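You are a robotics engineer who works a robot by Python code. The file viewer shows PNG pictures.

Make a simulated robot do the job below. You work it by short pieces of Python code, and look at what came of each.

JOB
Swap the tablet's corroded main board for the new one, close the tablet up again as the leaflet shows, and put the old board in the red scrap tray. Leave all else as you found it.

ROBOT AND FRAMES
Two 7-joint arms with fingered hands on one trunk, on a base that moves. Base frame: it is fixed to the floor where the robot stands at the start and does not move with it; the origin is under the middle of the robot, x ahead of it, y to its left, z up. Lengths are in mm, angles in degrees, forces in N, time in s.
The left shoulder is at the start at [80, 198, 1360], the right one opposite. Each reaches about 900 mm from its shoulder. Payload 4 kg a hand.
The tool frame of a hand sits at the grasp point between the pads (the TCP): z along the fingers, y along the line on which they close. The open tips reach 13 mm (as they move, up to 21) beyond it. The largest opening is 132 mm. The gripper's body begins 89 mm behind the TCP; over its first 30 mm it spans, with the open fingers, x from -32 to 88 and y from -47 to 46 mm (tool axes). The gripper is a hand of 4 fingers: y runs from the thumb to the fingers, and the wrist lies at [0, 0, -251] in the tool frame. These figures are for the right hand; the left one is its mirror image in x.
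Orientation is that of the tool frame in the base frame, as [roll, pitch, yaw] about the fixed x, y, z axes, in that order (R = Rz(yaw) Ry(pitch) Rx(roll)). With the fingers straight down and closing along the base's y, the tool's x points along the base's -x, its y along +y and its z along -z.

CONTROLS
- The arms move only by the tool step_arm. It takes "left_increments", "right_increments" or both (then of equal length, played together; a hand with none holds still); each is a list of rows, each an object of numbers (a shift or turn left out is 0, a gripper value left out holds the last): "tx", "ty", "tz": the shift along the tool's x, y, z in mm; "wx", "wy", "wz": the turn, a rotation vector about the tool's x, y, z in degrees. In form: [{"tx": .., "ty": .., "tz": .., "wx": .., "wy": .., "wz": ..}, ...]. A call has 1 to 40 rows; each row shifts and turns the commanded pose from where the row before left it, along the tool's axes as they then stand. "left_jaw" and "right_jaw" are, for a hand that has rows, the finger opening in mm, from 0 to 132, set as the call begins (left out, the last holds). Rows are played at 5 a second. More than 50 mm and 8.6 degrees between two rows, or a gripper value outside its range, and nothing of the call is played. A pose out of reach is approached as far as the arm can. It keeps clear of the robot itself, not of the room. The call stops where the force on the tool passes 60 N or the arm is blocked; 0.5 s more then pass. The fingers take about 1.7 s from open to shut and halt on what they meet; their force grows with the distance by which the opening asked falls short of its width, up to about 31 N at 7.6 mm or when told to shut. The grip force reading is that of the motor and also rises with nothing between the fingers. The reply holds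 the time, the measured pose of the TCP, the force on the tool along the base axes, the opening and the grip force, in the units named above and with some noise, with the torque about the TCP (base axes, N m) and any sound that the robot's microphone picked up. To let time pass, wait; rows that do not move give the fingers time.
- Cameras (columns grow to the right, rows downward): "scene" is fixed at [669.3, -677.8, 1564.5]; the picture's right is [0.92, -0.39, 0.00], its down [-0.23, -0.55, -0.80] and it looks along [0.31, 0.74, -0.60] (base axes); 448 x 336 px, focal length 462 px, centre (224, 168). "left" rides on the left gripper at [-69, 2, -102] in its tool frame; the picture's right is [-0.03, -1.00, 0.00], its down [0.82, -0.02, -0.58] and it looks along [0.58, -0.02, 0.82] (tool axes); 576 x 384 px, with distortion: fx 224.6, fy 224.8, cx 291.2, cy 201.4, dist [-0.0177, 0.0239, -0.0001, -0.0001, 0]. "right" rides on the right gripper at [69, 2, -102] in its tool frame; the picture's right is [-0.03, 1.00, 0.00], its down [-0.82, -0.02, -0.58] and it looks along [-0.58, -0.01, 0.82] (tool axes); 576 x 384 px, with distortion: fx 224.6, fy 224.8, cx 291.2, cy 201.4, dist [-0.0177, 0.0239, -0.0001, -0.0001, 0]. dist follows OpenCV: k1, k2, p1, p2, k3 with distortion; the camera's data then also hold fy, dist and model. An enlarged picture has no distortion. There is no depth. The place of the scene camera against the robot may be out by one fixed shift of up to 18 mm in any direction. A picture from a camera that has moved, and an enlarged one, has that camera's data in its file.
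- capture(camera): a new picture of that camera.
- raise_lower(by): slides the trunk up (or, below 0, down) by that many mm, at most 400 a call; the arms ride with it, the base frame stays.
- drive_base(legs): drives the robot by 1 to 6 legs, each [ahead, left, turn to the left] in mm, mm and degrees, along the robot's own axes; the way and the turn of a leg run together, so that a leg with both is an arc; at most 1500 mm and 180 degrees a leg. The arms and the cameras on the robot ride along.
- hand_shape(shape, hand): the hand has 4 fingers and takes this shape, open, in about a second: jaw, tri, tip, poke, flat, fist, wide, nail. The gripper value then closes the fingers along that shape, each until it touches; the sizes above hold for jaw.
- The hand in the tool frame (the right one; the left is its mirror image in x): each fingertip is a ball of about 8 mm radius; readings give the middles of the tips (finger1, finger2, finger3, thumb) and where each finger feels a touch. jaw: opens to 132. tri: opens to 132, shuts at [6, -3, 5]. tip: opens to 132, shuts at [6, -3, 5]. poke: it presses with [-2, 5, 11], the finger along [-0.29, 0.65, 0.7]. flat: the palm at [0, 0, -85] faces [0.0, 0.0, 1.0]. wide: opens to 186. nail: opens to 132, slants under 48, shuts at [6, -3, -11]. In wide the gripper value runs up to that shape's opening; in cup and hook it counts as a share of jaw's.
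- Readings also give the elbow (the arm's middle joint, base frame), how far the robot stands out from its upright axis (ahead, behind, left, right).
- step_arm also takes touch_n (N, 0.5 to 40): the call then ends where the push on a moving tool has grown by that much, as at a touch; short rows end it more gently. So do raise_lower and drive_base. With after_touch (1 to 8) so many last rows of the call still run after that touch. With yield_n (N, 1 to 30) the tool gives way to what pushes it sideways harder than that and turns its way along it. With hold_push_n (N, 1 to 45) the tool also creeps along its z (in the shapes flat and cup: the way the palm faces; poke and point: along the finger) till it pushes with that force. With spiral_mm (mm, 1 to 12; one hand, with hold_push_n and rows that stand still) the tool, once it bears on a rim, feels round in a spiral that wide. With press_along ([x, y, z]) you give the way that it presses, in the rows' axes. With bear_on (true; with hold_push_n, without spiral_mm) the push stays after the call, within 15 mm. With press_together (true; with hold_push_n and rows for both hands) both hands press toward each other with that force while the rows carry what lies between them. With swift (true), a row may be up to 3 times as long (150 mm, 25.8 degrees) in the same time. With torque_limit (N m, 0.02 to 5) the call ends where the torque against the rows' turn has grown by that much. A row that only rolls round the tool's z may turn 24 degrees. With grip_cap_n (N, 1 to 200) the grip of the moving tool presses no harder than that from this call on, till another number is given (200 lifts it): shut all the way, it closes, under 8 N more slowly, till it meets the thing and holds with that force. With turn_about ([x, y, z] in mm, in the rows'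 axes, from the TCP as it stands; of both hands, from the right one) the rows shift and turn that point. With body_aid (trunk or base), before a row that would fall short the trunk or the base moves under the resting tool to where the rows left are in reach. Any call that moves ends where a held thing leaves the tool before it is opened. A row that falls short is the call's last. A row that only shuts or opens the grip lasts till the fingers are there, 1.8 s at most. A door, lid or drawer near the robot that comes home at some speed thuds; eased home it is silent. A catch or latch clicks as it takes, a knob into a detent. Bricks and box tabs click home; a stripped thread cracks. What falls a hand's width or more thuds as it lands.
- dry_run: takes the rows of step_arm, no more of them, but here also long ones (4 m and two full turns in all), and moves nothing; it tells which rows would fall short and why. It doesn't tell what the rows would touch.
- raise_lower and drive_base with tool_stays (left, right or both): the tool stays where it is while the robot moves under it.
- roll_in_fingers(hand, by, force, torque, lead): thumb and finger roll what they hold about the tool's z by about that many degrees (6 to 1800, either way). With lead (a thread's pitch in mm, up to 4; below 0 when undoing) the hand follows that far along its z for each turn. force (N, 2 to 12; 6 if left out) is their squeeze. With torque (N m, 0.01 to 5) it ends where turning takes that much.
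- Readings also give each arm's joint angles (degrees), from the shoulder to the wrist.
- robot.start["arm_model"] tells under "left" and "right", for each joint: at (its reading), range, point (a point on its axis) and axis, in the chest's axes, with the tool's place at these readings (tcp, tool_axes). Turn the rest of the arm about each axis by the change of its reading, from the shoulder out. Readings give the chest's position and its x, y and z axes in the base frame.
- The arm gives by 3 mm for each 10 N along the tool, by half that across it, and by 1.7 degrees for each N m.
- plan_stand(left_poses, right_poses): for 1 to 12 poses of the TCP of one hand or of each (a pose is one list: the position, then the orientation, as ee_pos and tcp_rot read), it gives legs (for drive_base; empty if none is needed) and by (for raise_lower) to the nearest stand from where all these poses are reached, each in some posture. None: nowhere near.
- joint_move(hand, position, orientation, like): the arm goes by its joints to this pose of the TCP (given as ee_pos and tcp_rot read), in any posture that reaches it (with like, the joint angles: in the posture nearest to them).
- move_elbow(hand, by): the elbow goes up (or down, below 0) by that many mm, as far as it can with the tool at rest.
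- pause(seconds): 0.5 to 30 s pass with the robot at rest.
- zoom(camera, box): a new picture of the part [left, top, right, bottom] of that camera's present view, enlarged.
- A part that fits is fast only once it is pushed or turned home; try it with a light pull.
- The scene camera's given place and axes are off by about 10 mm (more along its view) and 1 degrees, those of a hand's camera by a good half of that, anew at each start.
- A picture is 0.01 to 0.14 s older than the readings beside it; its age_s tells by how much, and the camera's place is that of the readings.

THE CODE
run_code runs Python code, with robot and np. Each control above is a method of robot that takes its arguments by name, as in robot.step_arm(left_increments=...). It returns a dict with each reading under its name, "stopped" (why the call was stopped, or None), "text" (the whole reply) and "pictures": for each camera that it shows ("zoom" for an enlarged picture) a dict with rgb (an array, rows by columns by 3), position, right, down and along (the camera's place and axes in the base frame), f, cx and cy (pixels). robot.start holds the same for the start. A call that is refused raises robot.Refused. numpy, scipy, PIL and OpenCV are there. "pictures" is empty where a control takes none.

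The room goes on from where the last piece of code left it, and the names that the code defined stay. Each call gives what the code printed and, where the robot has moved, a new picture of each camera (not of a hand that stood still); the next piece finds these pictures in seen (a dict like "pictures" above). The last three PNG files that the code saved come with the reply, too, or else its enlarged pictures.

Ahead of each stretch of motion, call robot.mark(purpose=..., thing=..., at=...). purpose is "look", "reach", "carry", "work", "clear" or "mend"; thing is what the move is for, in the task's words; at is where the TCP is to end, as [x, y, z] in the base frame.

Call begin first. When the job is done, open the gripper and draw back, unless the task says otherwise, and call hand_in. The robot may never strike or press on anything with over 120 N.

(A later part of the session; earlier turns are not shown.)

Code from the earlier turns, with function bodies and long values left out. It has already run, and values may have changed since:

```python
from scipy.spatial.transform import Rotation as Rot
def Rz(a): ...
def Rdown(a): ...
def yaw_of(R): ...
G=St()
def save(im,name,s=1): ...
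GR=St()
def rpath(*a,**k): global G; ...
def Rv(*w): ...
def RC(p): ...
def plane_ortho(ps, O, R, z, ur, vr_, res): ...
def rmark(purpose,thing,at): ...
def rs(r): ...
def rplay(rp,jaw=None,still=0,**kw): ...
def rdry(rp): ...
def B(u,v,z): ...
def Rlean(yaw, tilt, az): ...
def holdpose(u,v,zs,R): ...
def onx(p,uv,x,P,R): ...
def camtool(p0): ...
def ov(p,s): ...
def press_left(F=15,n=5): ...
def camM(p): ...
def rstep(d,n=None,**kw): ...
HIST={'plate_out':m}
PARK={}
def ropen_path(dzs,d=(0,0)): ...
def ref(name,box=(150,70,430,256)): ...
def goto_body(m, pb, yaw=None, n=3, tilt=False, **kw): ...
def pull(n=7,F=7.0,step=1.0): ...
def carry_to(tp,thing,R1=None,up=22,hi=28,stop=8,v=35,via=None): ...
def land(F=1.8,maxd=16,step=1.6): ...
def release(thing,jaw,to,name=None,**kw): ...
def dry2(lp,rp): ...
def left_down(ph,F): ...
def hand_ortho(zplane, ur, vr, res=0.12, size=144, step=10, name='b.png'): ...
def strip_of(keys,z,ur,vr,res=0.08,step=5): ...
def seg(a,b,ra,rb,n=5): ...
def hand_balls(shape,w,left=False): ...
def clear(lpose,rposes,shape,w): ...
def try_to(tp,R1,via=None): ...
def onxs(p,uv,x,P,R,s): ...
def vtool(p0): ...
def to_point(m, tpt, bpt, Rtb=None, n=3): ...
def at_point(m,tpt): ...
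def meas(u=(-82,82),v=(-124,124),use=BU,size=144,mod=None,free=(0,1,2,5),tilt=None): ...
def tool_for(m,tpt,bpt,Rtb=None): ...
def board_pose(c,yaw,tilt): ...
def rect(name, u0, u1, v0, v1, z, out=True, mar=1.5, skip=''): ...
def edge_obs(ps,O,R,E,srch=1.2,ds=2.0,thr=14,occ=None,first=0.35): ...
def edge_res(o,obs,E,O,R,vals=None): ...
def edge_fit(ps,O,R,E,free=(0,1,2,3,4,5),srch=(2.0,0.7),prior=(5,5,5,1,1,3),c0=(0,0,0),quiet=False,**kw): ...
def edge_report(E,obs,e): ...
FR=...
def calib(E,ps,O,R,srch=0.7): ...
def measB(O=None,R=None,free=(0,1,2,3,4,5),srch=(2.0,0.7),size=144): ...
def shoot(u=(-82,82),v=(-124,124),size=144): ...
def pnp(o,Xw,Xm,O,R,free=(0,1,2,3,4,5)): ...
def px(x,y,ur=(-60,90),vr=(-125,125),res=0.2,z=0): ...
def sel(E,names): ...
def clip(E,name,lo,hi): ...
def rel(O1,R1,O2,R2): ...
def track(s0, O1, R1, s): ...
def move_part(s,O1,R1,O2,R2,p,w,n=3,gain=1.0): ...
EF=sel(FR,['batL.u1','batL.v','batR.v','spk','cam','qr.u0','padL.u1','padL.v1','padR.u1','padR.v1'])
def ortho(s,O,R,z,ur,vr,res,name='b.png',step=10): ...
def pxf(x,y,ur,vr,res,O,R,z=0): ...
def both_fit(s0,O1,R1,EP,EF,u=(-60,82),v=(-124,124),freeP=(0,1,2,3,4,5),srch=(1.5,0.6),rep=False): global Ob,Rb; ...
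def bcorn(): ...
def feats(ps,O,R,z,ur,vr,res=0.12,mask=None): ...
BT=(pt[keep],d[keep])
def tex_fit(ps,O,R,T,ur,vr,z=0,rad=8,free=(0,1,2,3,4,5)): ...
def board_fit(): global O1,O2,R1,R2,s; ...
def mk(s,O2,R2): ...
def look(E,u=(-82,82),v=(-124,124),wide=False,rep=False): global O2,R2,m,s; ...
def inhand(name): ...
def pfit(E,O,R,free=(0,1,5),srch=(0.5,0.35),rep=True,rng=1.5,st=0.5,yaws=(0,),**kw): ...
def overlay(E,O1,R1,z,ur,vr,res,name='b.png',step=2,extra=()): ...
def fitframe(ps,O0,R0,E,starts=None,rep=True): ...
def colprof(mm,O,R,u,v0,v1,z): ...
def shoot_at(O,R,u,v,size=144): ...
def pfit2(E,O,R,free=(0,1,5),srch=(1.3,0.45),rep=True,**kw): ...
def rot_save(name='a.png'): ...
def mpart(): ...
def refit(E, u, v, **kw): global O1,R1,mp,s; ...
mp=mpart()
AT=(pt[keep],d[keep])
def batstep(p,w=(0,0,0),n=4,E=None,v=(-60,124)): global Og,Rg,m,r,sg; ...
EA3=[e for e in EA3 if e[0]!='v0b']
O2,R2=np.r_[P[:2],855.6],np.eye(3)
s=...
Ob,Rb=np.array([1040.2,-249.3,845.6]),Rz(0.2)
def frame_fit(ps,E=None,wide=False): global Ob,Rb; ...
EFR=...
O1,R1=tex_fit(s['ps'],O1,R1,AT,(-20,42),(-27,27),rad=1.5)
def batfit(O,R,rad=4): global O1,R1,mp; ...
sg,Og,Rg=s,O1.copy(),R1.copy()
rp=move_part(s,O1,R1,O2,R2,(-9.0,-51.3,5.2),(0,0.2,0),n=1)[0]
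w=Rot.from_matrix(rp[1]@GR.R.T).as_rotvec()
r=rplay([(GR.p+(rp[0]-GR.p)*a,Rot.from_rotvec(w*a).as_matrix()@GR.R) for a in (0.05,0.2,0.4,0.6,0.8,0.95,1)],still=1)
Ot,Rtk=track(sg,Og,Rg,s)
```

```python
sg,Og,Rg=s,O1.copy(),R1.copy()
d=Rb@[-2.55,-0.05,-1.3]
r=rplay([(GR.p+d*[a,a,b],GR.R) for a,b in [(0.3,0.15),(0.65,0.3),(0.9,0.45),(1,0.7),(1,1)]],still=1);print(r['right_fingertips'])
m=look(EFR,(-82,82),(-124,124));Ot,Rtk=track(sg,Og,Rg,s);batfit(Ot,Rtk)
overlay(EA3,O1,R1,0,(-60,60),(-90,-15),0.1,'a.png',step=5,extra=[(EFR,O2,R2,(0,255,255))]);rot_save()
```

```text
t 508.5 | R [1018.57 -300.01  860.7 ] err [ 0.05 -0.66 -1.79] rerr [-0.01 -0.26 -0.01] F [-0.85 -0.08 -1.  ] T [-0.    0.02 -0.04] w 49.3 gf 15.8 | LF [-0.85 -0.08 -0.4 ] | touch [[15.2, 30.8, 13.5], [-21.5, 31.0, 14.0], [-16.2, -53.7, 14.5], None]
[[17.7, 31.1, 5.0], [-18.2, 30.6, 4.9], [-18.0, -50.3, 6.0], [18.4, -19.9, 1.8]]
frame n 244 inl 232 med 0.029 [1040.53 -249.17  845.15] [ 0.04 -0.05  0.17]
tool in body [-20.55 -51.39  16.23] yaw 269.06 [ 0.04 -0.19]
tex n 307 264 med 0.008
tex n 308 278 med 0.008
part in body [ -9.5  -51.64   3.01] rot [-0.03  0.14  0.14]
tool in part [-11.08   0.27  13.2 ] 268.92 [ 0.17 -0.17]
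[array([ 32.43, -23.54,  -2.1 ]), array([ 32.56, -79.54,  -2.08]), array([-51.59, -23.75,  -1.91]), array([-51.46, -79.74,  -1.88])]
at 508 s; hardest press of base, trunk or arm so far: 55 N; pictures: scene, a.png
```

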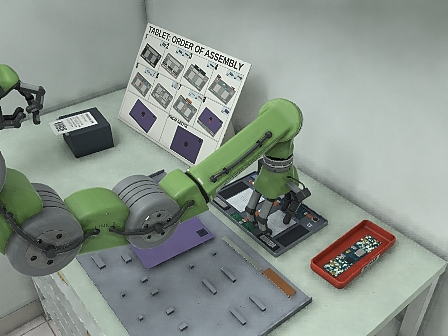

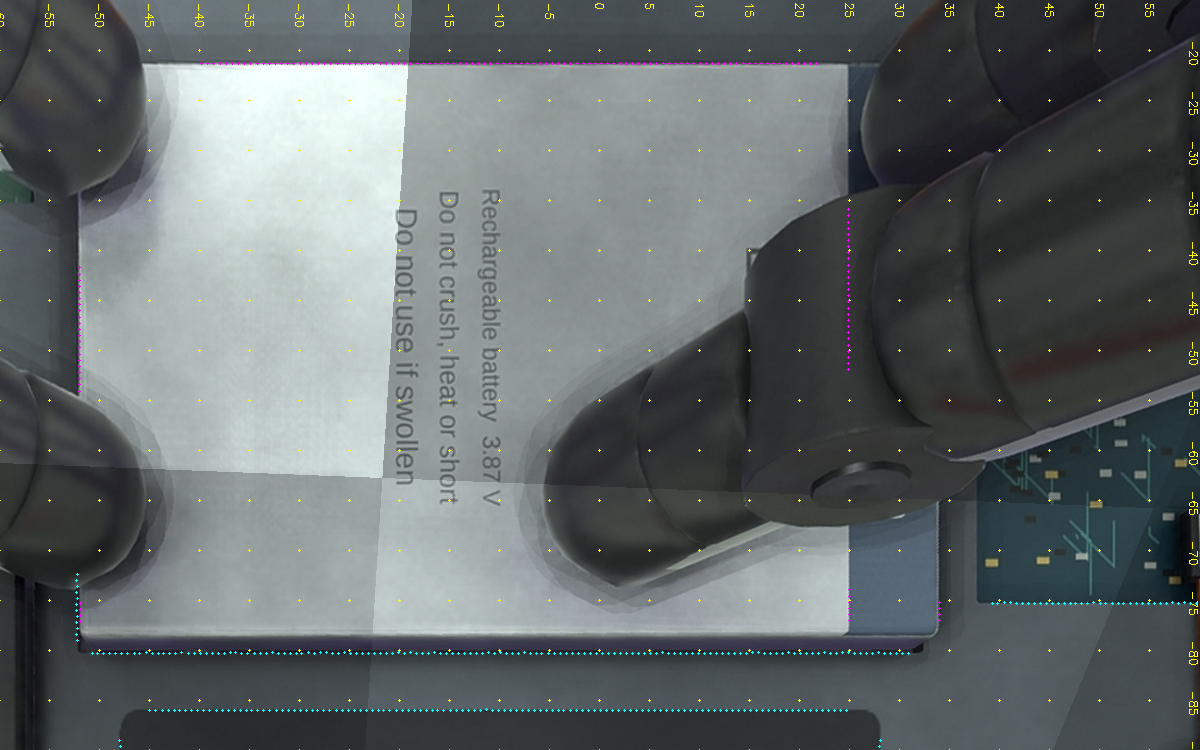

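```python
rmark('work','right battery',GR.p+[0,0,-0.5])
r=rplay([(GR.p+[-0.3,-0.2,-0.8*i],GR.R) for i in range(1,8)],touch_n=9);print(r['right_fingertips'])
m=look(EFR,(-82,82),(-124,124));batfit(O2+R2@[-9.7,-51.8,3],R2)
```

```text
t 510.0 | R [1018.39 -300.27  860.3 ] err [ 0.18 -0.72  3.41] rerr [ 0.09 -0.36  0.09] F [-2.29  0.74  7.  ] T [ 0.05  0.05 -0.02] w 49.3 gf 16.6 | LF [ 0.6  -0.06  1.4 ] | touch [[14.8, 31.7, 14.2], [-22.0, 31.5, 14.2], [-17.3, -52.0, 14.2], None]
   ! heard: snap
[[17.7, 31.1, 5.0], [-17.9, 32.1, 5.1], [-18.0, -50.3, 6.0], [18.4, -19.9, 1.8]]
frame n 227 inl 219 med 0.034 [1040.01 -249.45  845.76] [0.02 0.01 0.2 ]
tool in body [-20.74 -51.62  15.73] yaw 269.08 [ 0.2  -0.12]
tex n 339 287 med 0.007
tex n 326 280 med 0.007
part in body [ -9.8  -51.76   2.5 ] rot [ 0.14 -0.12  0.21]
tool in part [-10.92   0.22  13.25] 268.87 [ 0.08 -0.26]
[array([ 32.11, -23.6 ,  -2.34]), array([ 32.32, -79.59,  -2.48]), array([-51.89, -23.91,  -2.52]), array([-51.68, -79.91,  -2.66])]
at 510 s; hardest press of base, trunk or arm so far: 55 N; pictures: scene, 2524_zoom.png, 2525_zoom.png, 2526_zoom.png
```

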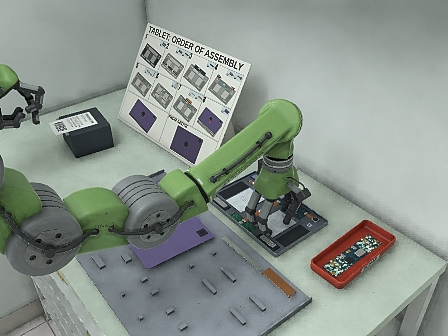

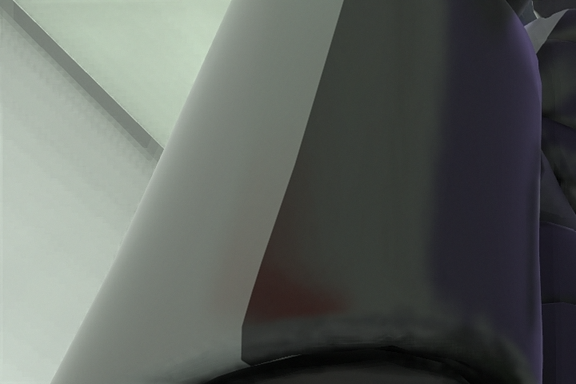

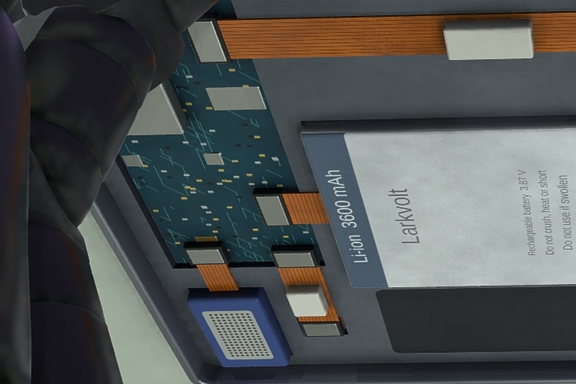

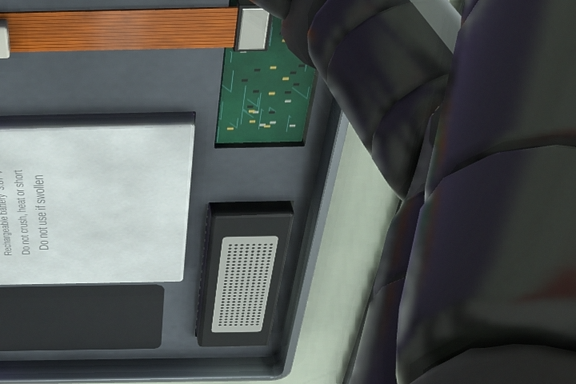

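```python
p0=GR.p.copy();rmark('clear','right battery',p0+[0,0,16])
r=rplay([(p0+[0,0,h],GR.R) for h in (0.5,1.2,2.0,2.6)],grip_cap_n=1);print(r['right_fingertips'])
print(PARK['strip'][0],yaw_of(PARK['strip'][1]),PARK['strip'][1][:2,2]*57.3)
for k in ['strip_hover','strip_grip']:
    mm=HIST[k];print(k,mm['pb'],yaw_of(mm['Rb']),mm['Rb'][:2,2]*57.3)
```

```text
t 511.3 | R [1019.63 -300.31  861.2 ] err [ 1.41 -0.75  1.71] rerr [-0.21 -0.46 -0.11] F [3.92 0.68 2.9 ] T [-0.   -0.08 -0.05] w 61.5 gf 1.8 | LF [ 0.67  0.54 -0.4 ] | touch [[18.0, 37.1, 13.0], [-19.7, 36.9, 13.0], [-15.7, -47.4, 13.4], [16.5, -39.5, 13.0]]
[[17.4, 36.9, 5.1], [-17.8, 37.5, 5.0], [-18.1, -44.8, 4.9], [18.6, -36.6, 4.9]]
[ 907.61 -320.3   844.1 ] 270.82345316103726 [-0.  0.]
strip_hover [44.83 -2.16 13.75] 269.3265468389627 [ 0.03 -0.25]
strip_grip [44.01  1.   -1.04] 270.0212464895195 [ 0.05 -0.17]
at 511 s; hardest press of base, trunk or arm so far: 55 N; pictures: scene, right
```

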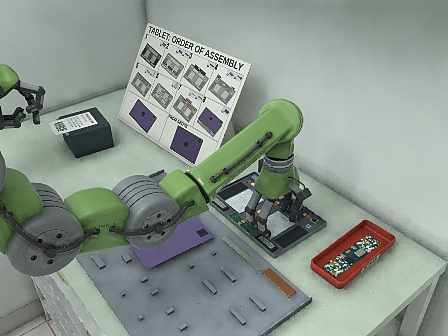

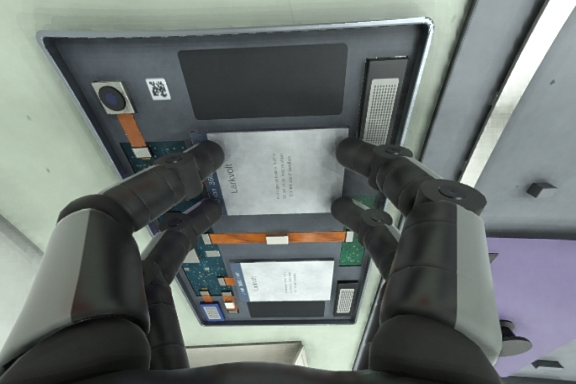

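```python
p0=GR.p.copy()
r=rplay([(p0+[0.5,0,h],GR.R) for h in (1.2,2.6,4.5,8,14)],jaw=66,grip_cap_n=8)
m=look(EFR,(-82,82),(-124,124),wide=False) if False else None
s=shoot((-82,82),(-124,124));Ob=Ob+[-5,0,0];O2,R2,obs,e=frame_fit(s['ps'],EFR,wide=True);edge_report(EFR,obs,e)
im,M=plane_ortho(s['ps'],O2,R2,1.5,(-85,85),(-125,125),0.18);save(im,'a.png')
tp=PARK['strip'][0].copy();Rl=PARK['strip'][1]
rmark('reach','grey strip',tp)
mid=np.r_[tp[:2]+[25,4],888]
rp=rpath([GR.p+[-25,-4,12],mid],R1=Rl,v=30,rnd=15,rot=(0.05,0.95));r=rplay(rp)
r=robot.hand_shape(shape='nail',hand='right');G.last=r
rp=[(GR.p+(tp+[0,0,12]-GR.p)*np.array([a,a,b]),GR.R) for a,b in [(0.1,0),(0.25,0.02),(0.42,0.06),(0.6,0.14),(0.76,0.26),(0.9,0.42),(0.97,0.6),(1,0.78),(1,0.92),(1,1)]]
r=rplay(rp,jaw=11,still=1);print(r['right_fingertips'])
ps,P,Rt=hand_ortho(847.5,(-18,18),(-85,85),res=0.12,step=5)
save(robot.capture(camera='right')['pictures']['right'],'c.png',2)
```

```text
t 512.8 | R [1018.84 -299.78  872.7 ] err [ 0.13 -0.22 -0.79] rerr [-0.11 -0.16  0.09] F [0.67 0.54 0.9 ] T [-0.02  0.01  0.04] w 66.0 gf 0.1 | LF [0.66 0.13 0.1 ] | touch None
frame n 231 inl 218 med 0.041 [1033.04 -247.92  845.9 ] [ 0.06 -0.04 -0.56]
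batL.v0:-0.05(41) brd.v0:-0.01(13) padL.u0:-0.06(13) padL.u1:+0.07(13) padL.v1:+0.03(36) padR.u0:-0.04(13) padR.u1:+0.04(13) padR.v1:+0.04(36) qr.u0:+0.05(4) brd.u0:-0.01(17) brd.u1:+0.00(9) batR.v0:-0.00(19) batR.u0:-0.05(4)
t 514.1 | R [ 932.03 -319.08  886.7 ] err [-0.59 -2.78 -1.3 ] rerr [-0.1  -0.3  -0.22] F [0.37 0.21 0.1 ] T [ 0.    0.01 -0.02] w 66.3 gf 0.0 | LF [-0.69  0.5   0.  ] | touch None
t 517.7 | R [ 906.85 -321.54  854.6 ] err [-0.76 -1.24 -1.5 ] rerr [-0.2  -0.   -0.22] F [-0.51 -1.1   0.4 ] T [ 0.03  0.01 -0.01] w 12.3 gf 0.1 | LF [ 0.31 -0.4  -0.1 ] | touch None
[[17.7, 12.1, -12.2], [-18.0, 11.7, -11.5], [-18.1, -12.1, -12.1], [18.7, -15.9, -11.3]]
tool [ 907.15 -321.15  855.01] yaw 270.71
at 518 s; hardest press of base, trunk or arm so far: 55 N; pictures: scene, right, a.png, b.png, c.png
```

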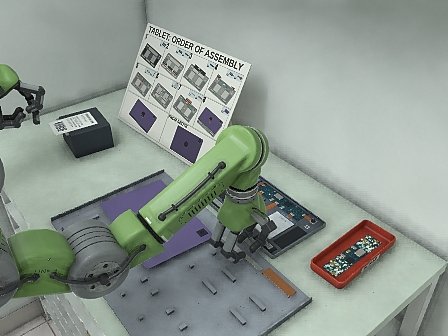

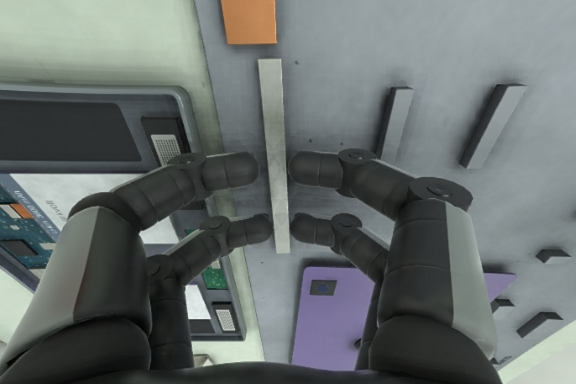

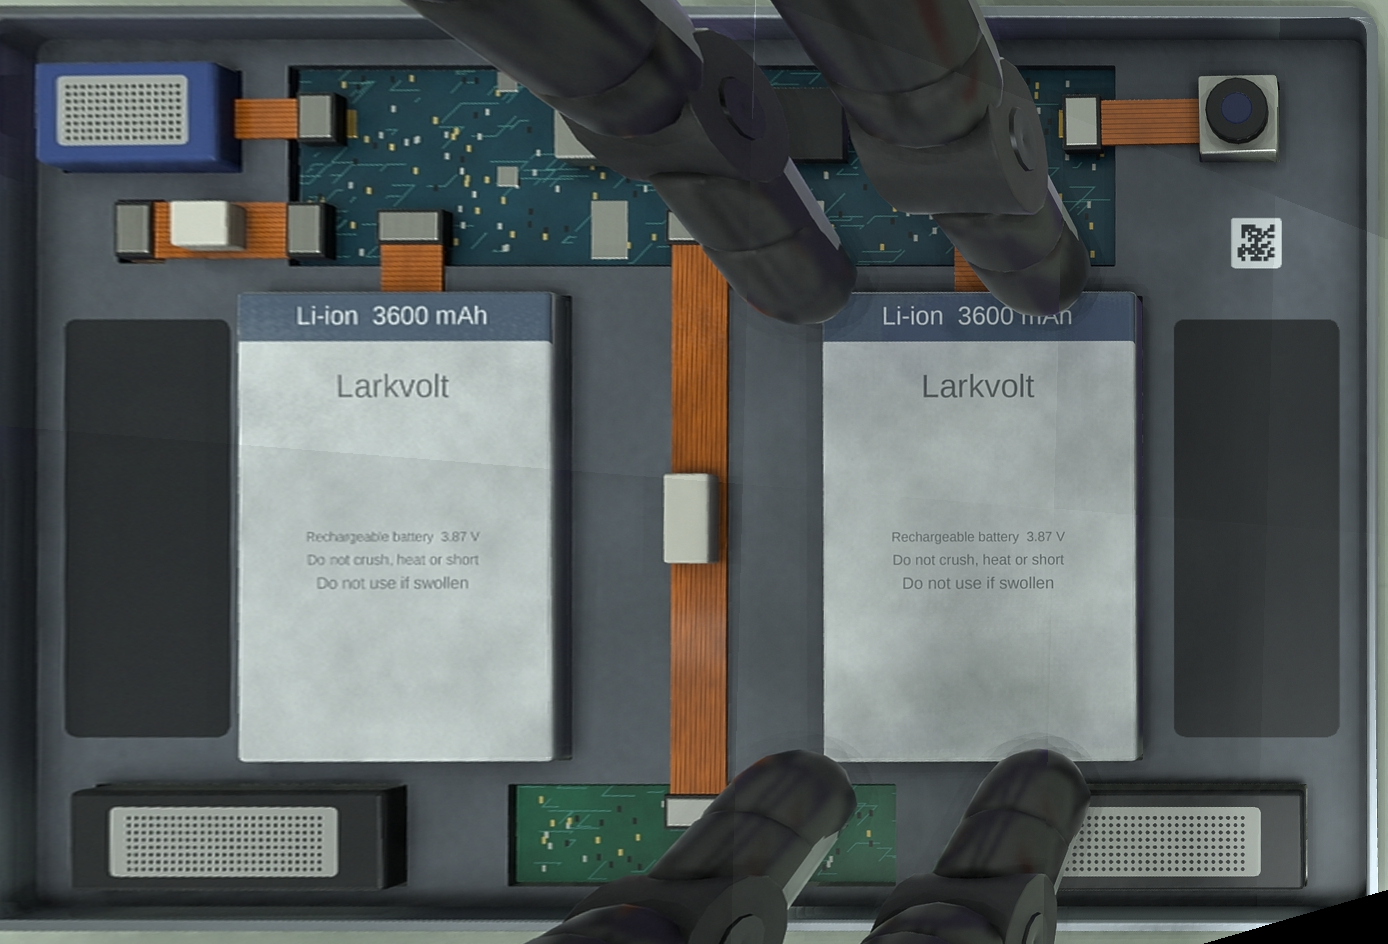

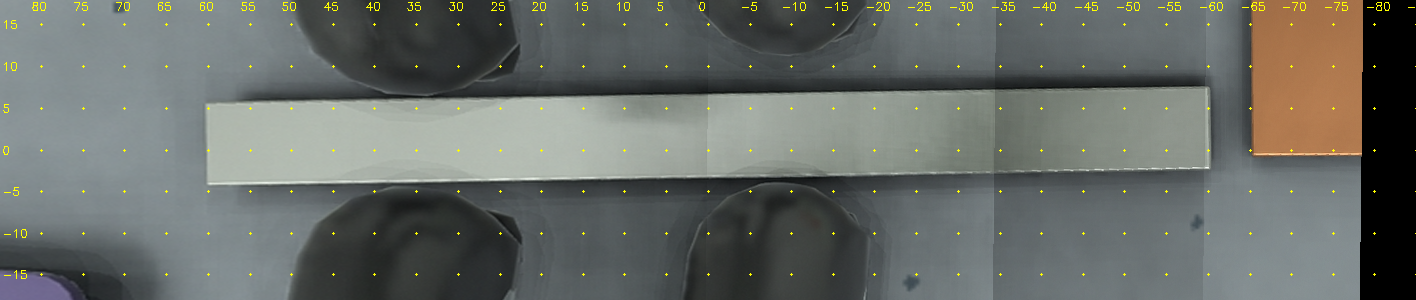

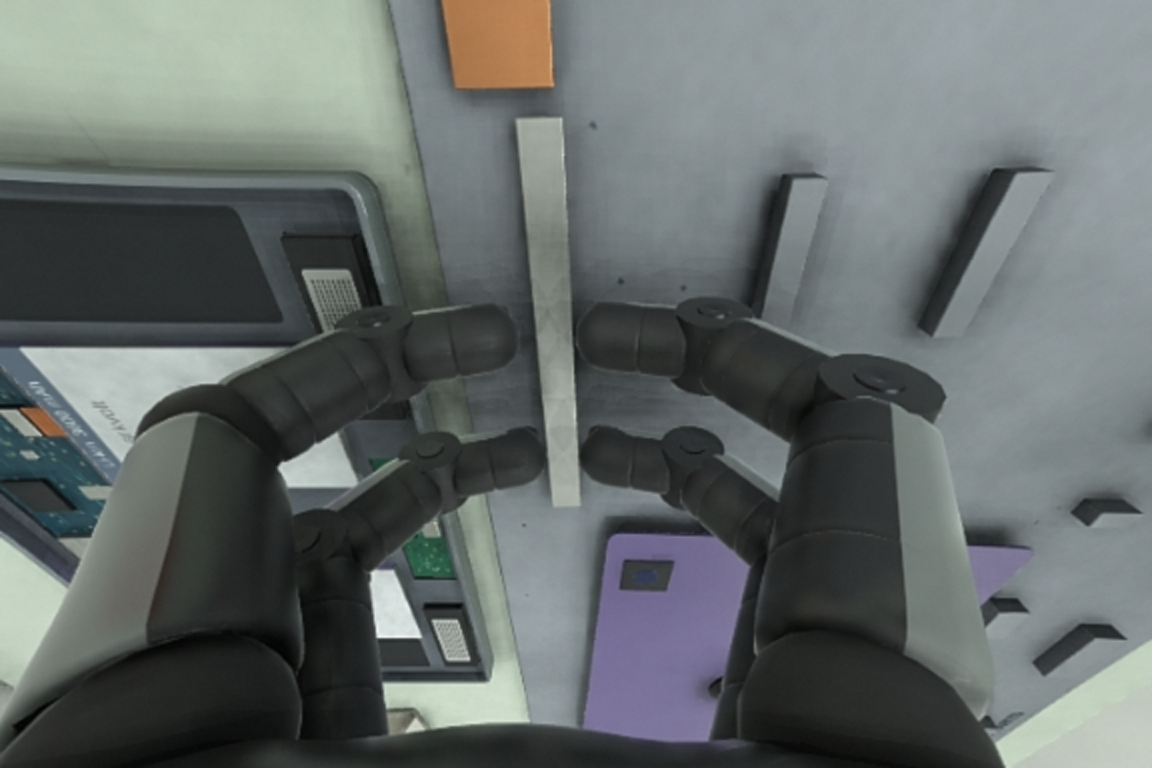

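```python
ET=[('u0',0,-5,-57,-25,0,-1),('u0m',0,-5,-2,18,0,-1),('u0f',0,-5,48,57,0,-1),('u1',0,5,-57,-25,0,1),('u1m',0,5,-2,18,0,1),('u1f',0,5,48,57,0,1),('v0',1,-60,-4,4,-0.3,-1),('v1',1,60,-4,4,0,1)]
s0=dict(ps=ps,P=P,Rt=Rt)
for k,nm in (('strip_hover','a.png'),('strip_grip','b.png')):
    mm=HIST[k];Ef=sel(FR,['padR.u','padR.v1','padR.v0','padL.u','padL.v1','qr.u0','brd.v0','brd.u1'])
    mm['Oe'],mm['Re']=fitframe(mm['ps'],mm['O'],mm['R'],Ef);print(mm['Re'].T@(mm['P']-mm['Oe']))
    s=mm;O2,R2=mm['Oe'],mm['Re'];O1,R1=pfit2(ET,O2+R2@[44.2,0,3],R2,free=(0,1,2,5),srch=(0.8,0.4))
    overlay(ET,O1,R1,3,(28,82),(-80,80),0.11,nm,step=5)
s=s0;O2,R2=np.r_[P[:2],847.5],np.eye(3)
O1,R1=pfit2(ET,O2+[1.8,0,0.4],Rz(0.95),free=(0,1,2,5),srch=(0.8,0.4));mp=mpart();print(mp['pb'],yaw_of(mp['Rb']),mp['Rb'][:2,2]*57.3)
```

```text
inl 94 100
brd.u1:+0.00(55) brd.v0:-0.00(14) padL.u1:+0.00(13) padL.v1:+0.00(18)
[44.64 -2.16 14.22]
part inl 163 180
u0:+0.03(41) u0m:-0.04(26) u0f:+0.04(12) u1:-0.01(41) u1m:+0.00(26) u1f:-0.01(12) v0:-0.01(11) v1:+0.01(11)
part in body [44.45  0.04  2.89] rot [-0. -0. -0.]
inl 85 88
brd.u1:+0.00(49) brd.v0:+0.00(14) padL.u1:+0.00(13) padL.v1:-0.00(12)
[43.87  0.99 -0.65]
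part inl 165 180
u0:+0.05(41) u0m:+0.02(26) u0f:+0.01(12) u1:-0.02(41) u1m:-0.02(26) u1f:-0.01(12) v0:-0.03(11) v1:+0.01(11)
part in body [44.48  0.05  2.8 ] rot [-0.   -0.    0.07]
part inl 166 180
u0:+0.08(41) u0m:+0.02(26) u0f:+0.03(12) u1:-0.02(41) u1m:-0.01(26) u1f:-0.04(12) v0:-0.02(11) v1:+0.02(11)
part in body [ 1.68 -0.3   0.44] rot [0.   0.   0.91]
[-1.68  0.32  7.08] 269.8024740775171 [ 0.1  -0.24]
at 518 s; hardest press of base, trunk or arm so far: 55 N; pictures: a.png, b.png
```

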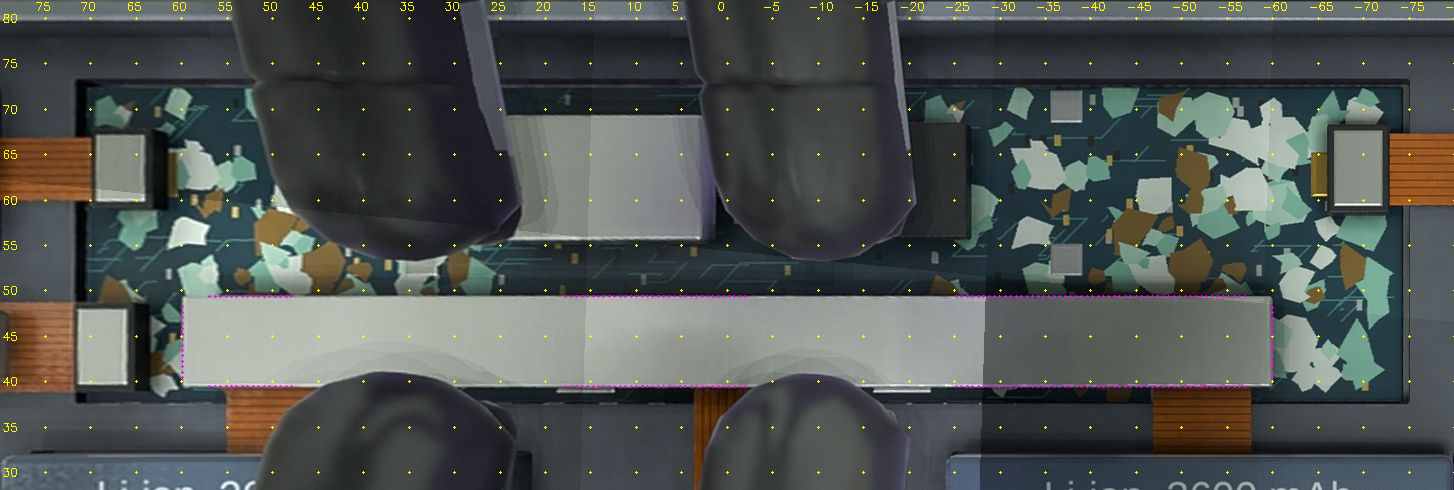

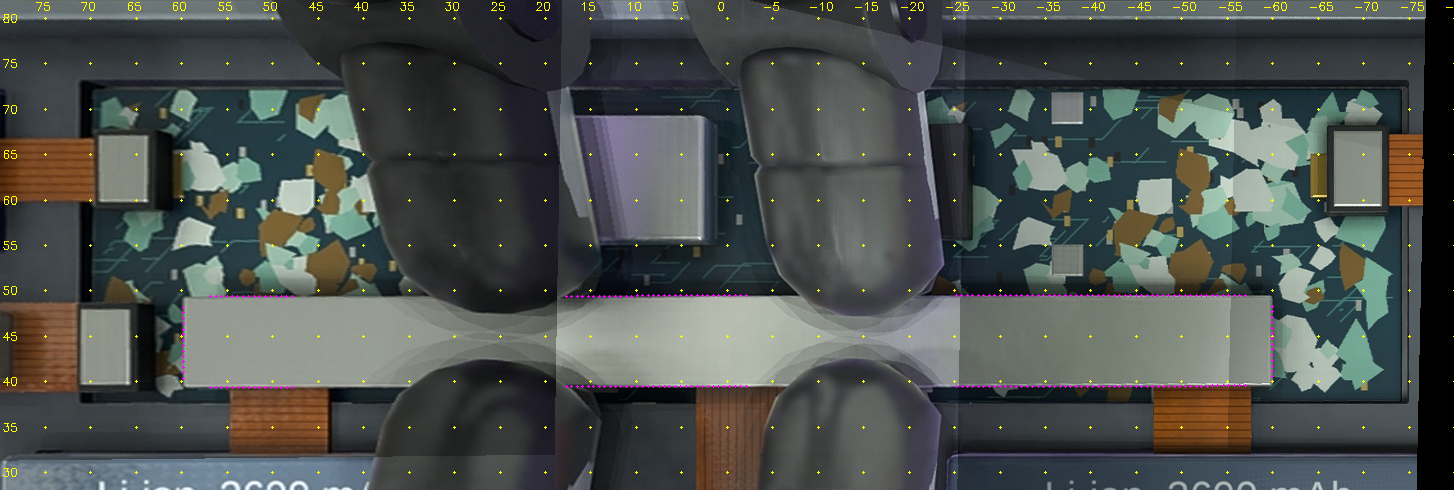

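```python
def approach(tb,Rtb=None,prof=((0.6,0.1),(1,0.4),(1,0.7),(1,0.9),(1,1)),**kw):
    global r
    tp=to_point(mp,[0,0,0],tb,Rtb,n=1)[0];d=tp[0]-GR.p;print(d);w=Rot.from_matrix(tp[1]@GR.R.T).as_rotvec()
    r=rplay([(GR.p+[d[0]*a,d[1]*a,d[2]*b],Rot.from_rotvec(w*a).as_matrix()@GR.R) for a,b in prof],still=1,**kw);print(r['right_fingertips'])
def resee(E,u,v,free=(0,1,2,5),srch=(1.6,0.45),**kw):
    global s,O1,R1,mp
    s=shoot_at(O1,R1,u,v);O1,R1=pfit2(E,O1,R1,free=free,srch=srch,**kw);mp=mpart();print('tool in part',mp['pb'],'yaw %.2f'%yaw_of(mp['Rb']),mp['Rb'][:2,2]*57.3)
approach((-0.3,0,-4.1),Rdown(270))
resee(ET,(-8,8),(-64,64))
if -5.0<mp['pb'][2]<-3.6 and abs(mp['pb'][0]+0.3)<1.5:
    r=rplay([],jaw=0,still=6,grip_cap_n=8);print(r['right_fingertips'])
    resee(ET,(-8,8),(-64,64))
overlay(ET,O1,R1,0,(-18,18),(-70,70),0.11,'a.png',step=5)
```

```text
[  1.38  -0.3  -11.18]
t 519.0 | R [ 908.89 -319.82  843.7 ] err [-0.11  0.78 -1.22] rerr [-0.03 -0.5   0.08] F [ 0.04 -0.22  0.5 ] T [ 0.01 -0.01  0.  ] w 10.7 gf 0.0 | LF [-0.47 -0.18  0.1 ] | touch None
[[17.5, 13.1, -11.1], [-17.8, 13.3, -11.6], [-18.1, -13.6, -11.8], [18.5, -13.6, -11.2]]
part inl 157 180
u0:+0.09(41) u0m:+0.05(26) u0f:+0.03(12) u1:-0.03(41) u1m:-0.03(26) u1f:-0.02(12) v0:-0.02(11) v1:+0.03(11)
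part in body [ 2.69 -1.15  0.23] rot [0.   0.   0.78]
tool in part [ 0.22  0.65 -4.68] yaw 270.33 [0.45 0.19]
t 521.0 | R [ 908.79 -319.79  844.1 ] err [-0.2   0.81 -0.82] rerr [ 0.07 -0.5   0.08] F [ 0.11 -0.06  0.76] T [0.03 0.01 0.02] w 3.9 gf 7.6 | LF [0.18 0.12 0.1 ] | touch [[18.4, 4.7, -3.6], [-19.5, 4.6, -2.9], [-18.6, -5.2, -3.0], [19.5, -4.4, -4.4]]
[[18.7, 9.4, -9.9], [-17.3, 9.6, -9.8], [-18.2, -9.3, -10.0], [19.4, -10.0, -11.6]]
part inl 148 178
u0:+0.11(41) u0m:+0.02(25) u0f:+0.04(12) u1:-0.01(41) u1m:-0.02(25) u1f:-0.02(12) v0:-0.01(11) v1:+0.02(11)
part in body [ 2.7  -1.08  0.09] rot [0.   0.   1.35]
tool in part [ 0.06  0.68 -4.21] yaw 269.76 [0.48 0.21]
at 521 s; hardest press of base, trunk or arm so far: 55 N; pictures: scene, right, a.png
```

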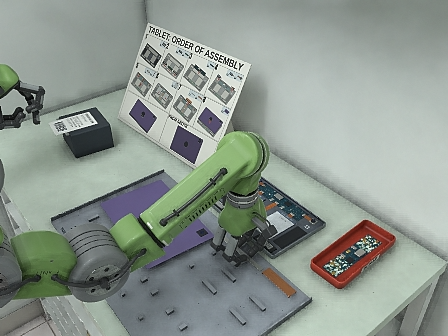

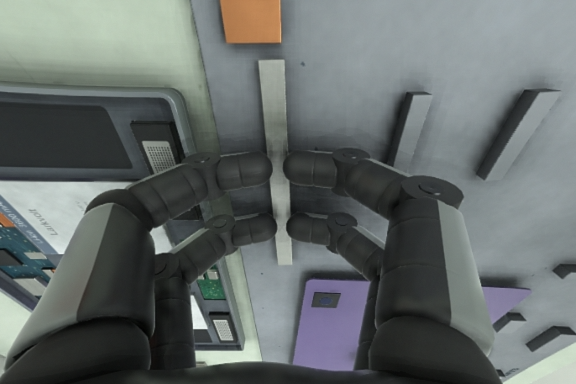

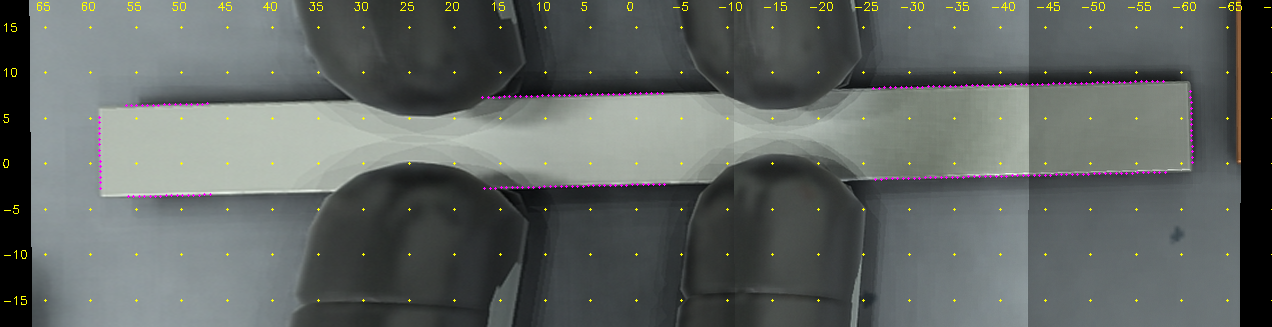

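```python
sg,Og,Rg=s,O1.copy(),R1.copy()
tp=move_part(s,O1,R1,Ob,Rb,(44.2,-0.1,8.0),(0,-1.5,0),n=1)[0]
rp=rpath([GR.p+[0,0,22],tp[0]+[0,0,15],tp[0]],R1=tp[1],v=28,rnd=12,rot=(0.1,0.9));print(len(rp))
rmark('carry','grey strip',tp[0]-[0,0,5])
r=rplay(rp,still=1);print(r['right_fingertips'])
EFT=sel(FR,['padR.u','padR.v1','padL.u1','padL.v1','qr.u0','brd.v0'])+[('brd.u1',0,74.3,-74,-28,0,1),('brd.u1b',0,74.3,40,74,0,1),('brd.u0',0,37.7,-44,-26,0,-1),('brd.u0b',0,37.7,-74,-60,0,-1),('batR.v0',1,-80.3,-20,31,0,-1),('bR.st',0,23.2,-78,-36,2.9,-1),('bR.v1',1,-23.9,-30,10,2.9,1)]
m=look(EFT,(-40,82),(-110,124),wide=True,rep=True)
Ot,Rtk=track(sg,Og,Rg,s);rel(Ot,Rtk,O2,R2)
O1,R1=pfit2(ET,Ot,Rtk,free=(0,1,2,3,5),srch=(1.2,0.45),prior=(5,5,0.5,0.5,1,3));mp=mpart();print(mp['pb'])
overlay(ET,O1,R1,0,(15,82),(-90,80),0.12,'a.png',step=5,extra=[(EFT,O2,R2,(0,255,255))])
```

```text
tool step [167.52  73.78   6.31] [ 0.01 -1.5  -1.91]
10
t 523.4 | R [1078.1  -246.27  850.1 ] err [ 1.58  0.56 -1.14] rerr [-0.15  0.1  -0.12] F [ 0.51 -0.77 -0.5 ] T [ 0.02 -0.01 -0.03] w 3.8 gf 8.1 | LF [-0.11  0.34 -0.7 ] | touch [[18.2, 3.8, -3.0], [-18.8, 5.0, -2.6], [-18.6, -5.9, -3.2], [20.4, -4.7, -2.7]]
[[18.7, 9.4, -9.9], [-17.3, 9.6, -9.8], [-18.2, -9.3, -10.0], [19.4, -10.0, -11.6]]
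frame n 130 inl 114 med 0.045 [1033.97 -249.13  845.87] [-0.02 -0.09 -0.64]
padL.u1:+0.04(13) padL.v1:+0.01(24) brd.u1:-0.00(24) brd.u1b:-0.06(11) brd.u0:+0.09(10) brd.u0b:+0.12(8) bR.st:-0.08(19) bR.v1:-0.00(21)
tool in body [44.96  3.12  4.57] yaw 269.61 [1.31 0.11]
part in body [44.84  2.45  8.78] rot [-0.1  -0.84 -0.15]
part inl 127 169
u0:-0.01(41) u0m:+0.10(25) u0f:+0.06(12) u1:+0.00(41) u1m:+0.00(25) u1f:-0.01(12) v0:+0.00(11) v1:+0.01(2)
part in body [44.8   2.37  9.34] rot [ 0.34 -0.83 -0.04]
[ 0.09  0.73 -4.78]
at 523 s; hardest press of base, trunk or arm so far: 55 N; pictures: scene, right, a.png
```

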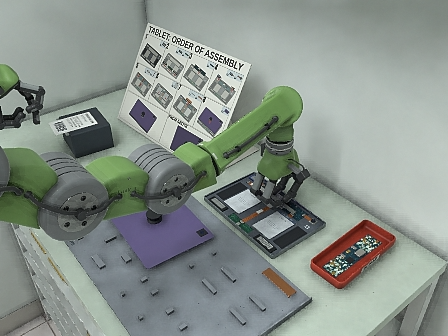

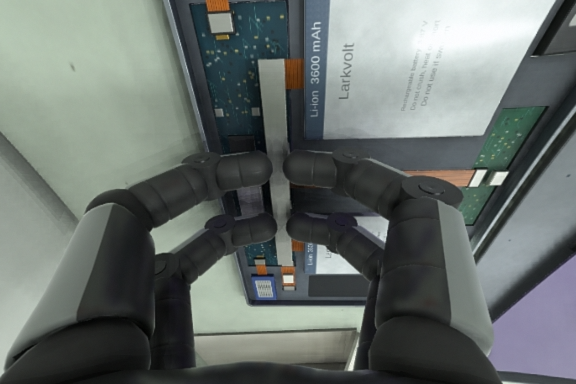

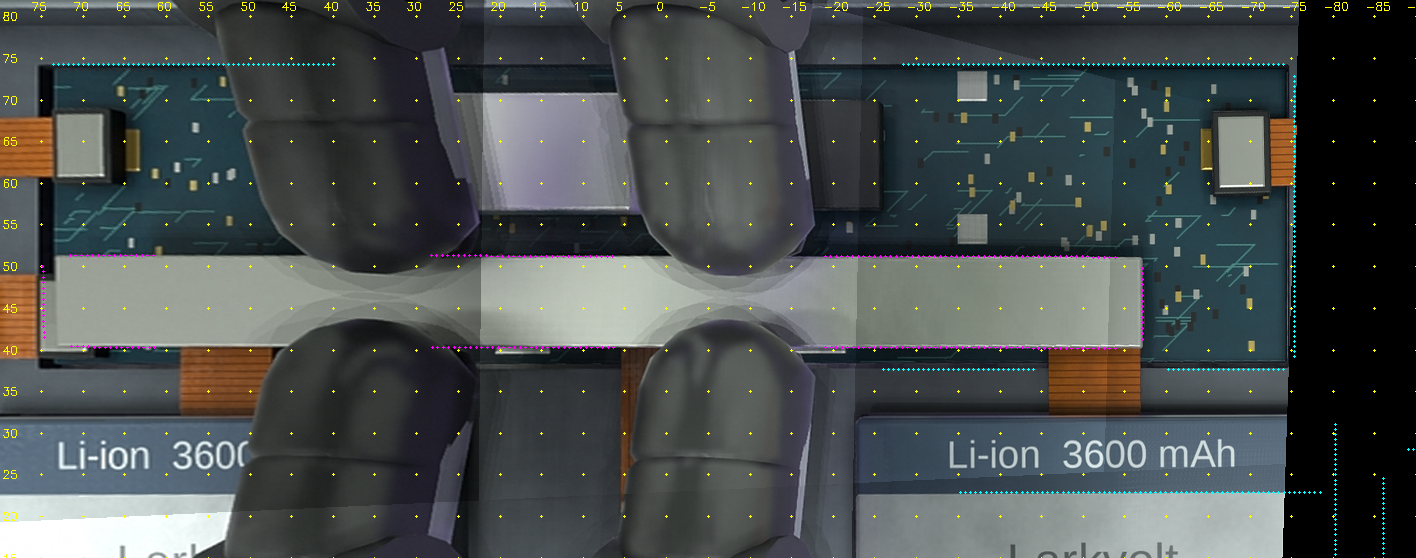

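```python
BP=np.array([55.78,-0.33,-1.34])
def look_board():
    global s,O2,R2,Ob,Rb,m
    s=shoot((20,82),(-90,90))
    O,R=tex_fit(s['ps'],Ob+Rb@BP,Rb,BT,(-24,24),(-82,82),rad=6);O,R=tex_fit(s['ps'],O,R,BT,(-20,20),(-78,78),rad=1.5)
    R2=R@Rz(0.04);O2=O-R2@BP;Ob,Rb=O2,Rz(yaw_of(R2));m=mk(s,O2,R2);print('body',O2,Rot.from_matrix(R2).as_rotvec(degrees=True),'tool in body',m['pb'],'yaw %.2f'%yaw_of(m['Rb']),m['Rb'][:2,2]*57.3)
look_board()
Ot,Rtk=track(sg,Og,Rg,s);rel(Ot,Rtk,O2,R2)
O1,R1=pfit2(ET,Ot,Rtk,free=(0,1,2,3,5),srch=(0.6,0.4),prior=(5,5,0.3,0.3,1,3));mp=mpart();print(mp['pb'])
overlay(ET,O1,R1,0,(15,82),(-90,80),0.12,'a.png',step=5,extra=[(EFT,O2,R2,(0,255,255))])
```

```text
tex n 164 114 med 0.009
tex n 140 126 med 0.008
body [1034.54 -248.29  845.61] [ 0.08  0.04 -0.54] tool in body [44.39  2.21  4.92] yaw 269.51 [1.44 0.02]
part in body [44.26  1.55  9.13] rot [-0.19 -0.97 -0.25]
part inl 147 180
u0:-0.02(41) u0m:+0.04(26) u0f:-0.02(12) u1:+0.00(41) u1m:-0.00(26) u1f:+0.00(12) v0:+0.00(11) v1:-0.01(11)
part in body [44.3   1.46  9.18] rot [-0.33 -0.97 -0.23]
[ 0.02  0.77 -4.25]
at 523 s; hardest press of base, trunk or arm so far: 55 N; pictures: a.png
```

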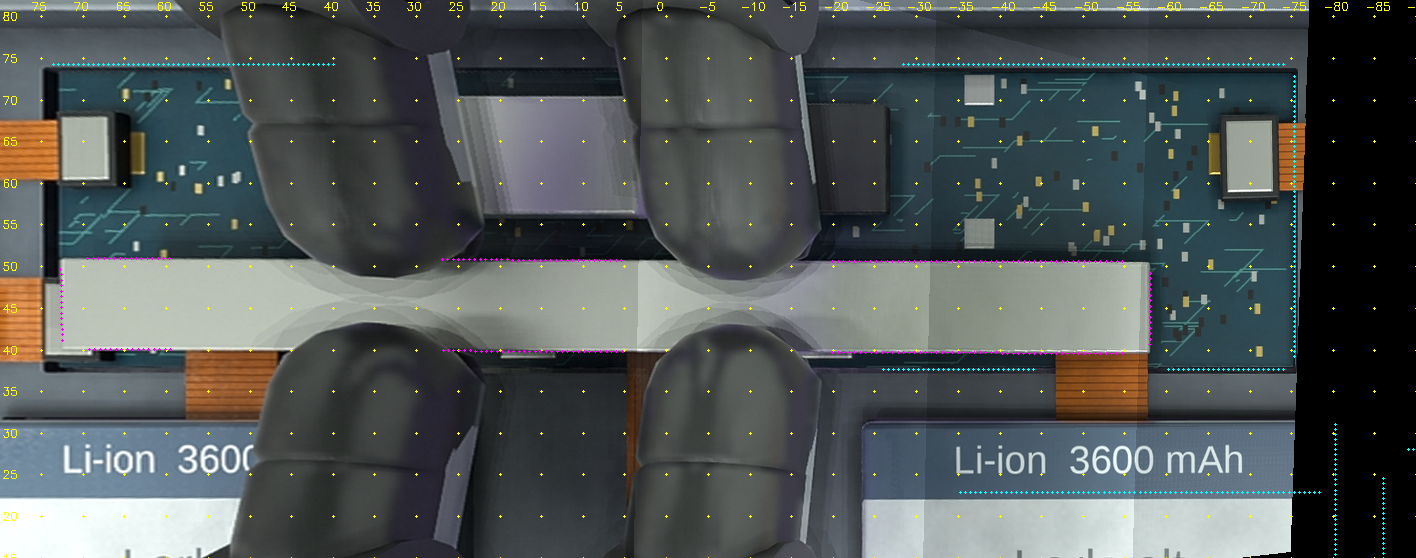

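```python
BP=np.array([56.15,0.0,-1.3]);O2=O2+R2@[-0.37,-0.33,0];Ob=O2
sg,Og,Rg=s,O1.copy(),R1.copy()
rp=move_part(s,O1,R1,O2,R2,(44.47,0.0,4.3),(0,-1.3,0),n=4)
r=rplay(rp,still=1);print(r['right_fingertips'])
look_board();Ot,Rtk=track(sg,Og,Rg,s);rel(Ot,Rtk,O2,R2)
O1,R1=pfit2(ET,Ot,Rtk,free=(0,1,2,3,5),srch=(0.6,0.4),prior=(5,5,0.3,0.3,1,3));mp=mpart();print(mp['pb'])
overlay(ET,O1,R1,0,(15,82),(-90,80),0.12,'a.png',step=5,extra=[(EFT,O2,R2,(0,255,255))])
```

```text
tool step [-0.2  -1.76 -4.87] [ 0.32 -0.34  0.23]
t 524.5 | R [1077.37 -249.28  846.4 ] err [ 1.05 -0.7   0.04] rerr [0.02 0.03 0.05] F [ 0.14 -0.25 -0.2 ] T [ 0.01 -0.05 -0.02] w 3.8 gf 7.8 | LF [-0.38 -0.62 -0.3 ] | touch [[18.0, 5.0, -3.0], [-18.6, 5.4, -3.2], [-17.5, -5.2, -4.2], [20.6, -5.0, -3.1]]
[[18.7, 9.4, -9.9], [-17.3, 9.6, -9.8], [-18.2, -9.3, -10.0], [19.4, -10.0, -11.6]]
tex n 181 122 med 0.009
tex n 152 135 med 0.008
body [1033.15 -250.09  845.85] [ 0.07  0.06 -0.53] tool in body [43.97  0.17  0.6 ] yaw 270.01 [1.78 0.49]
part in body [43.86 -0.62  4.84] rot [ 0.14 -1.32  0.26]
part inl 149 180
u0:-0.03(41) u0m:+0.05(26) u0f:-0.01(12) u1:-0.01(41) u1m:+0.00(26) u1f:-0.01(12) v0:-0.00(11) v1:+0.00(11)
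part in body [43.88 -0.61  4.75] rot [ 0.24 -1.32  0.29]
[ 0.    0.76 -4.16]
at 525 s; hardest press of base, trunk or arm so far: 55 N; pictures: scene, right, a.png
```

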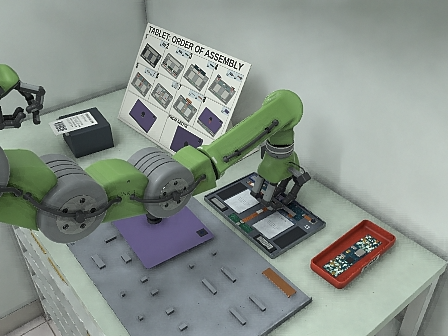

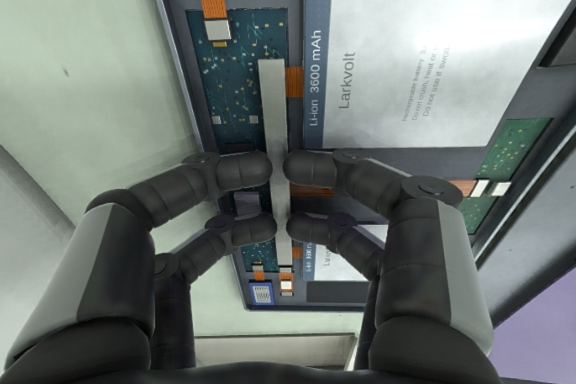

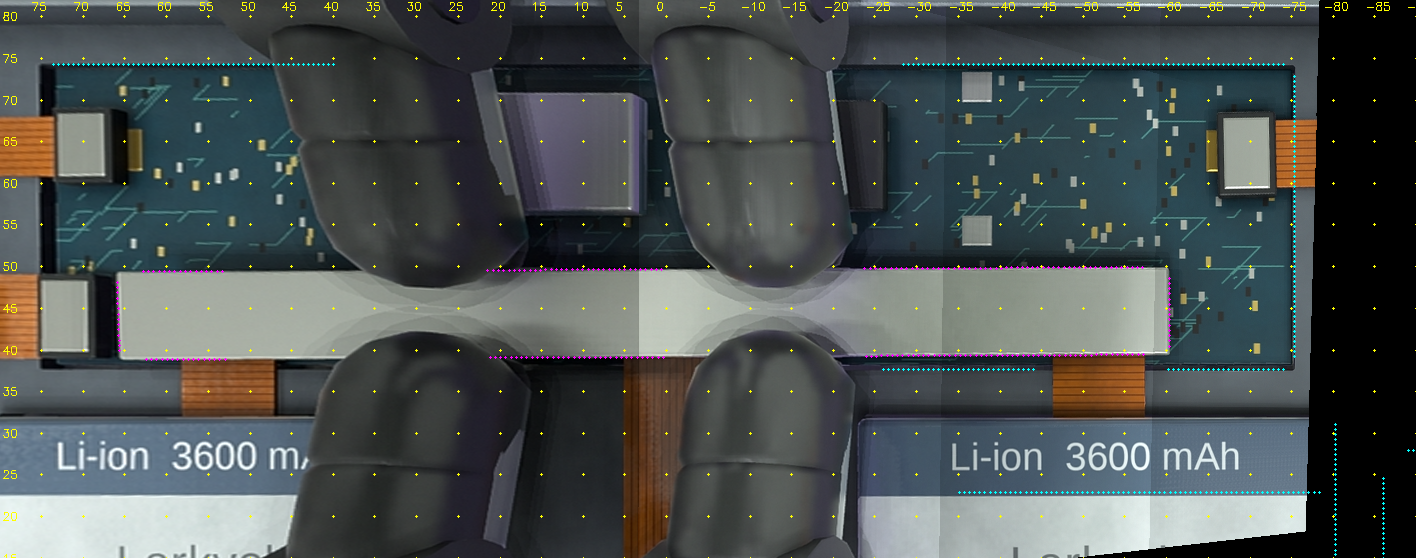

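```python
sg,Og,Rg=s,O1.copy(),R1.copy()
rmark('work','grey strip',GR.p+[0.5,0.5,-2])
d=Rb@[0.5,0.5,-3.2];rp=[]
for a,b in [(0.7,0.08),(1,0.3),(1,0.55),(1,0.8),(1,1)]: rp.append((GR.p+d*[a,a,b],Rv(-0.15*a,0,-0.15*a)@GR.R))
r=rplay(rp,still=1);print(r['right_fingertips'])
look_board();Ot,Rtk=track(sg,Og,Rg,s);rel(Ot,Rtk,O2,R2)
O1,R1=pfit2(ET,Ot,Rtk,free=(0,1,2,3,5),srch=(0.8,0.4),prior=(5,5,1,0.3,1,3));mp=mpart();print(mp['pb'])
overlay(ET,O1,R1,0,(15,82),(-90,80),0.12,'a.png',step=5,extra=[(EFT,O2,R2,(0,255,255))])
```

```text
t 525.8 | R [1077.25 -248.94  844.7 ] err [ 0.43 -0.85  1.54] rerr [0.17 0.03 0.2 ] F [-0.63 -0.03  1.1 ] T [0.02 0.   0.  ] w 3.9 gf 7.8 | LF [-0.19  0.05  0.1 ] | touch [[18.0, 5.4, -3.7], [-19.1, 5.5, -2.4], [-17.6, -6.4, -2.6], [21.8, -5.3, -3.5]]
[[17.7, 10.5, -11.4], [-17.3, 9.6, -9.8], [-18.2, -9.3, -10.0], [19.4, -10.0, -11.6]]
tex n 159 105 med 0.010
tex n 139 125 med 0.012
body [1032.92 -249.69  844.64] [-0.02  0.1  -0.45] tool in body [44.89  0.67 -1.27] yaw 270.01 [1.75 0.51]
part in body [44.8  -0.11  2.89] rot [ 0.25 -1.28  0.29]
part inl 159 180
u0:-0.03(41) u0m:+0.04(26) u0f:+0.02(12) u1:+0.00(41) u1m:-0.01(26) u1f:-0.01(12) v0:-0.01(11) v1:+0.00(11)
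part in body [44.93 -0.06  2.74] rot [ 0.33 -1.28  0.17]
[-0.12  0.71 -4.01]
at 526 s; hardest press of base, trunk or arm so far: 55 N; pictures: scene, a.png
```

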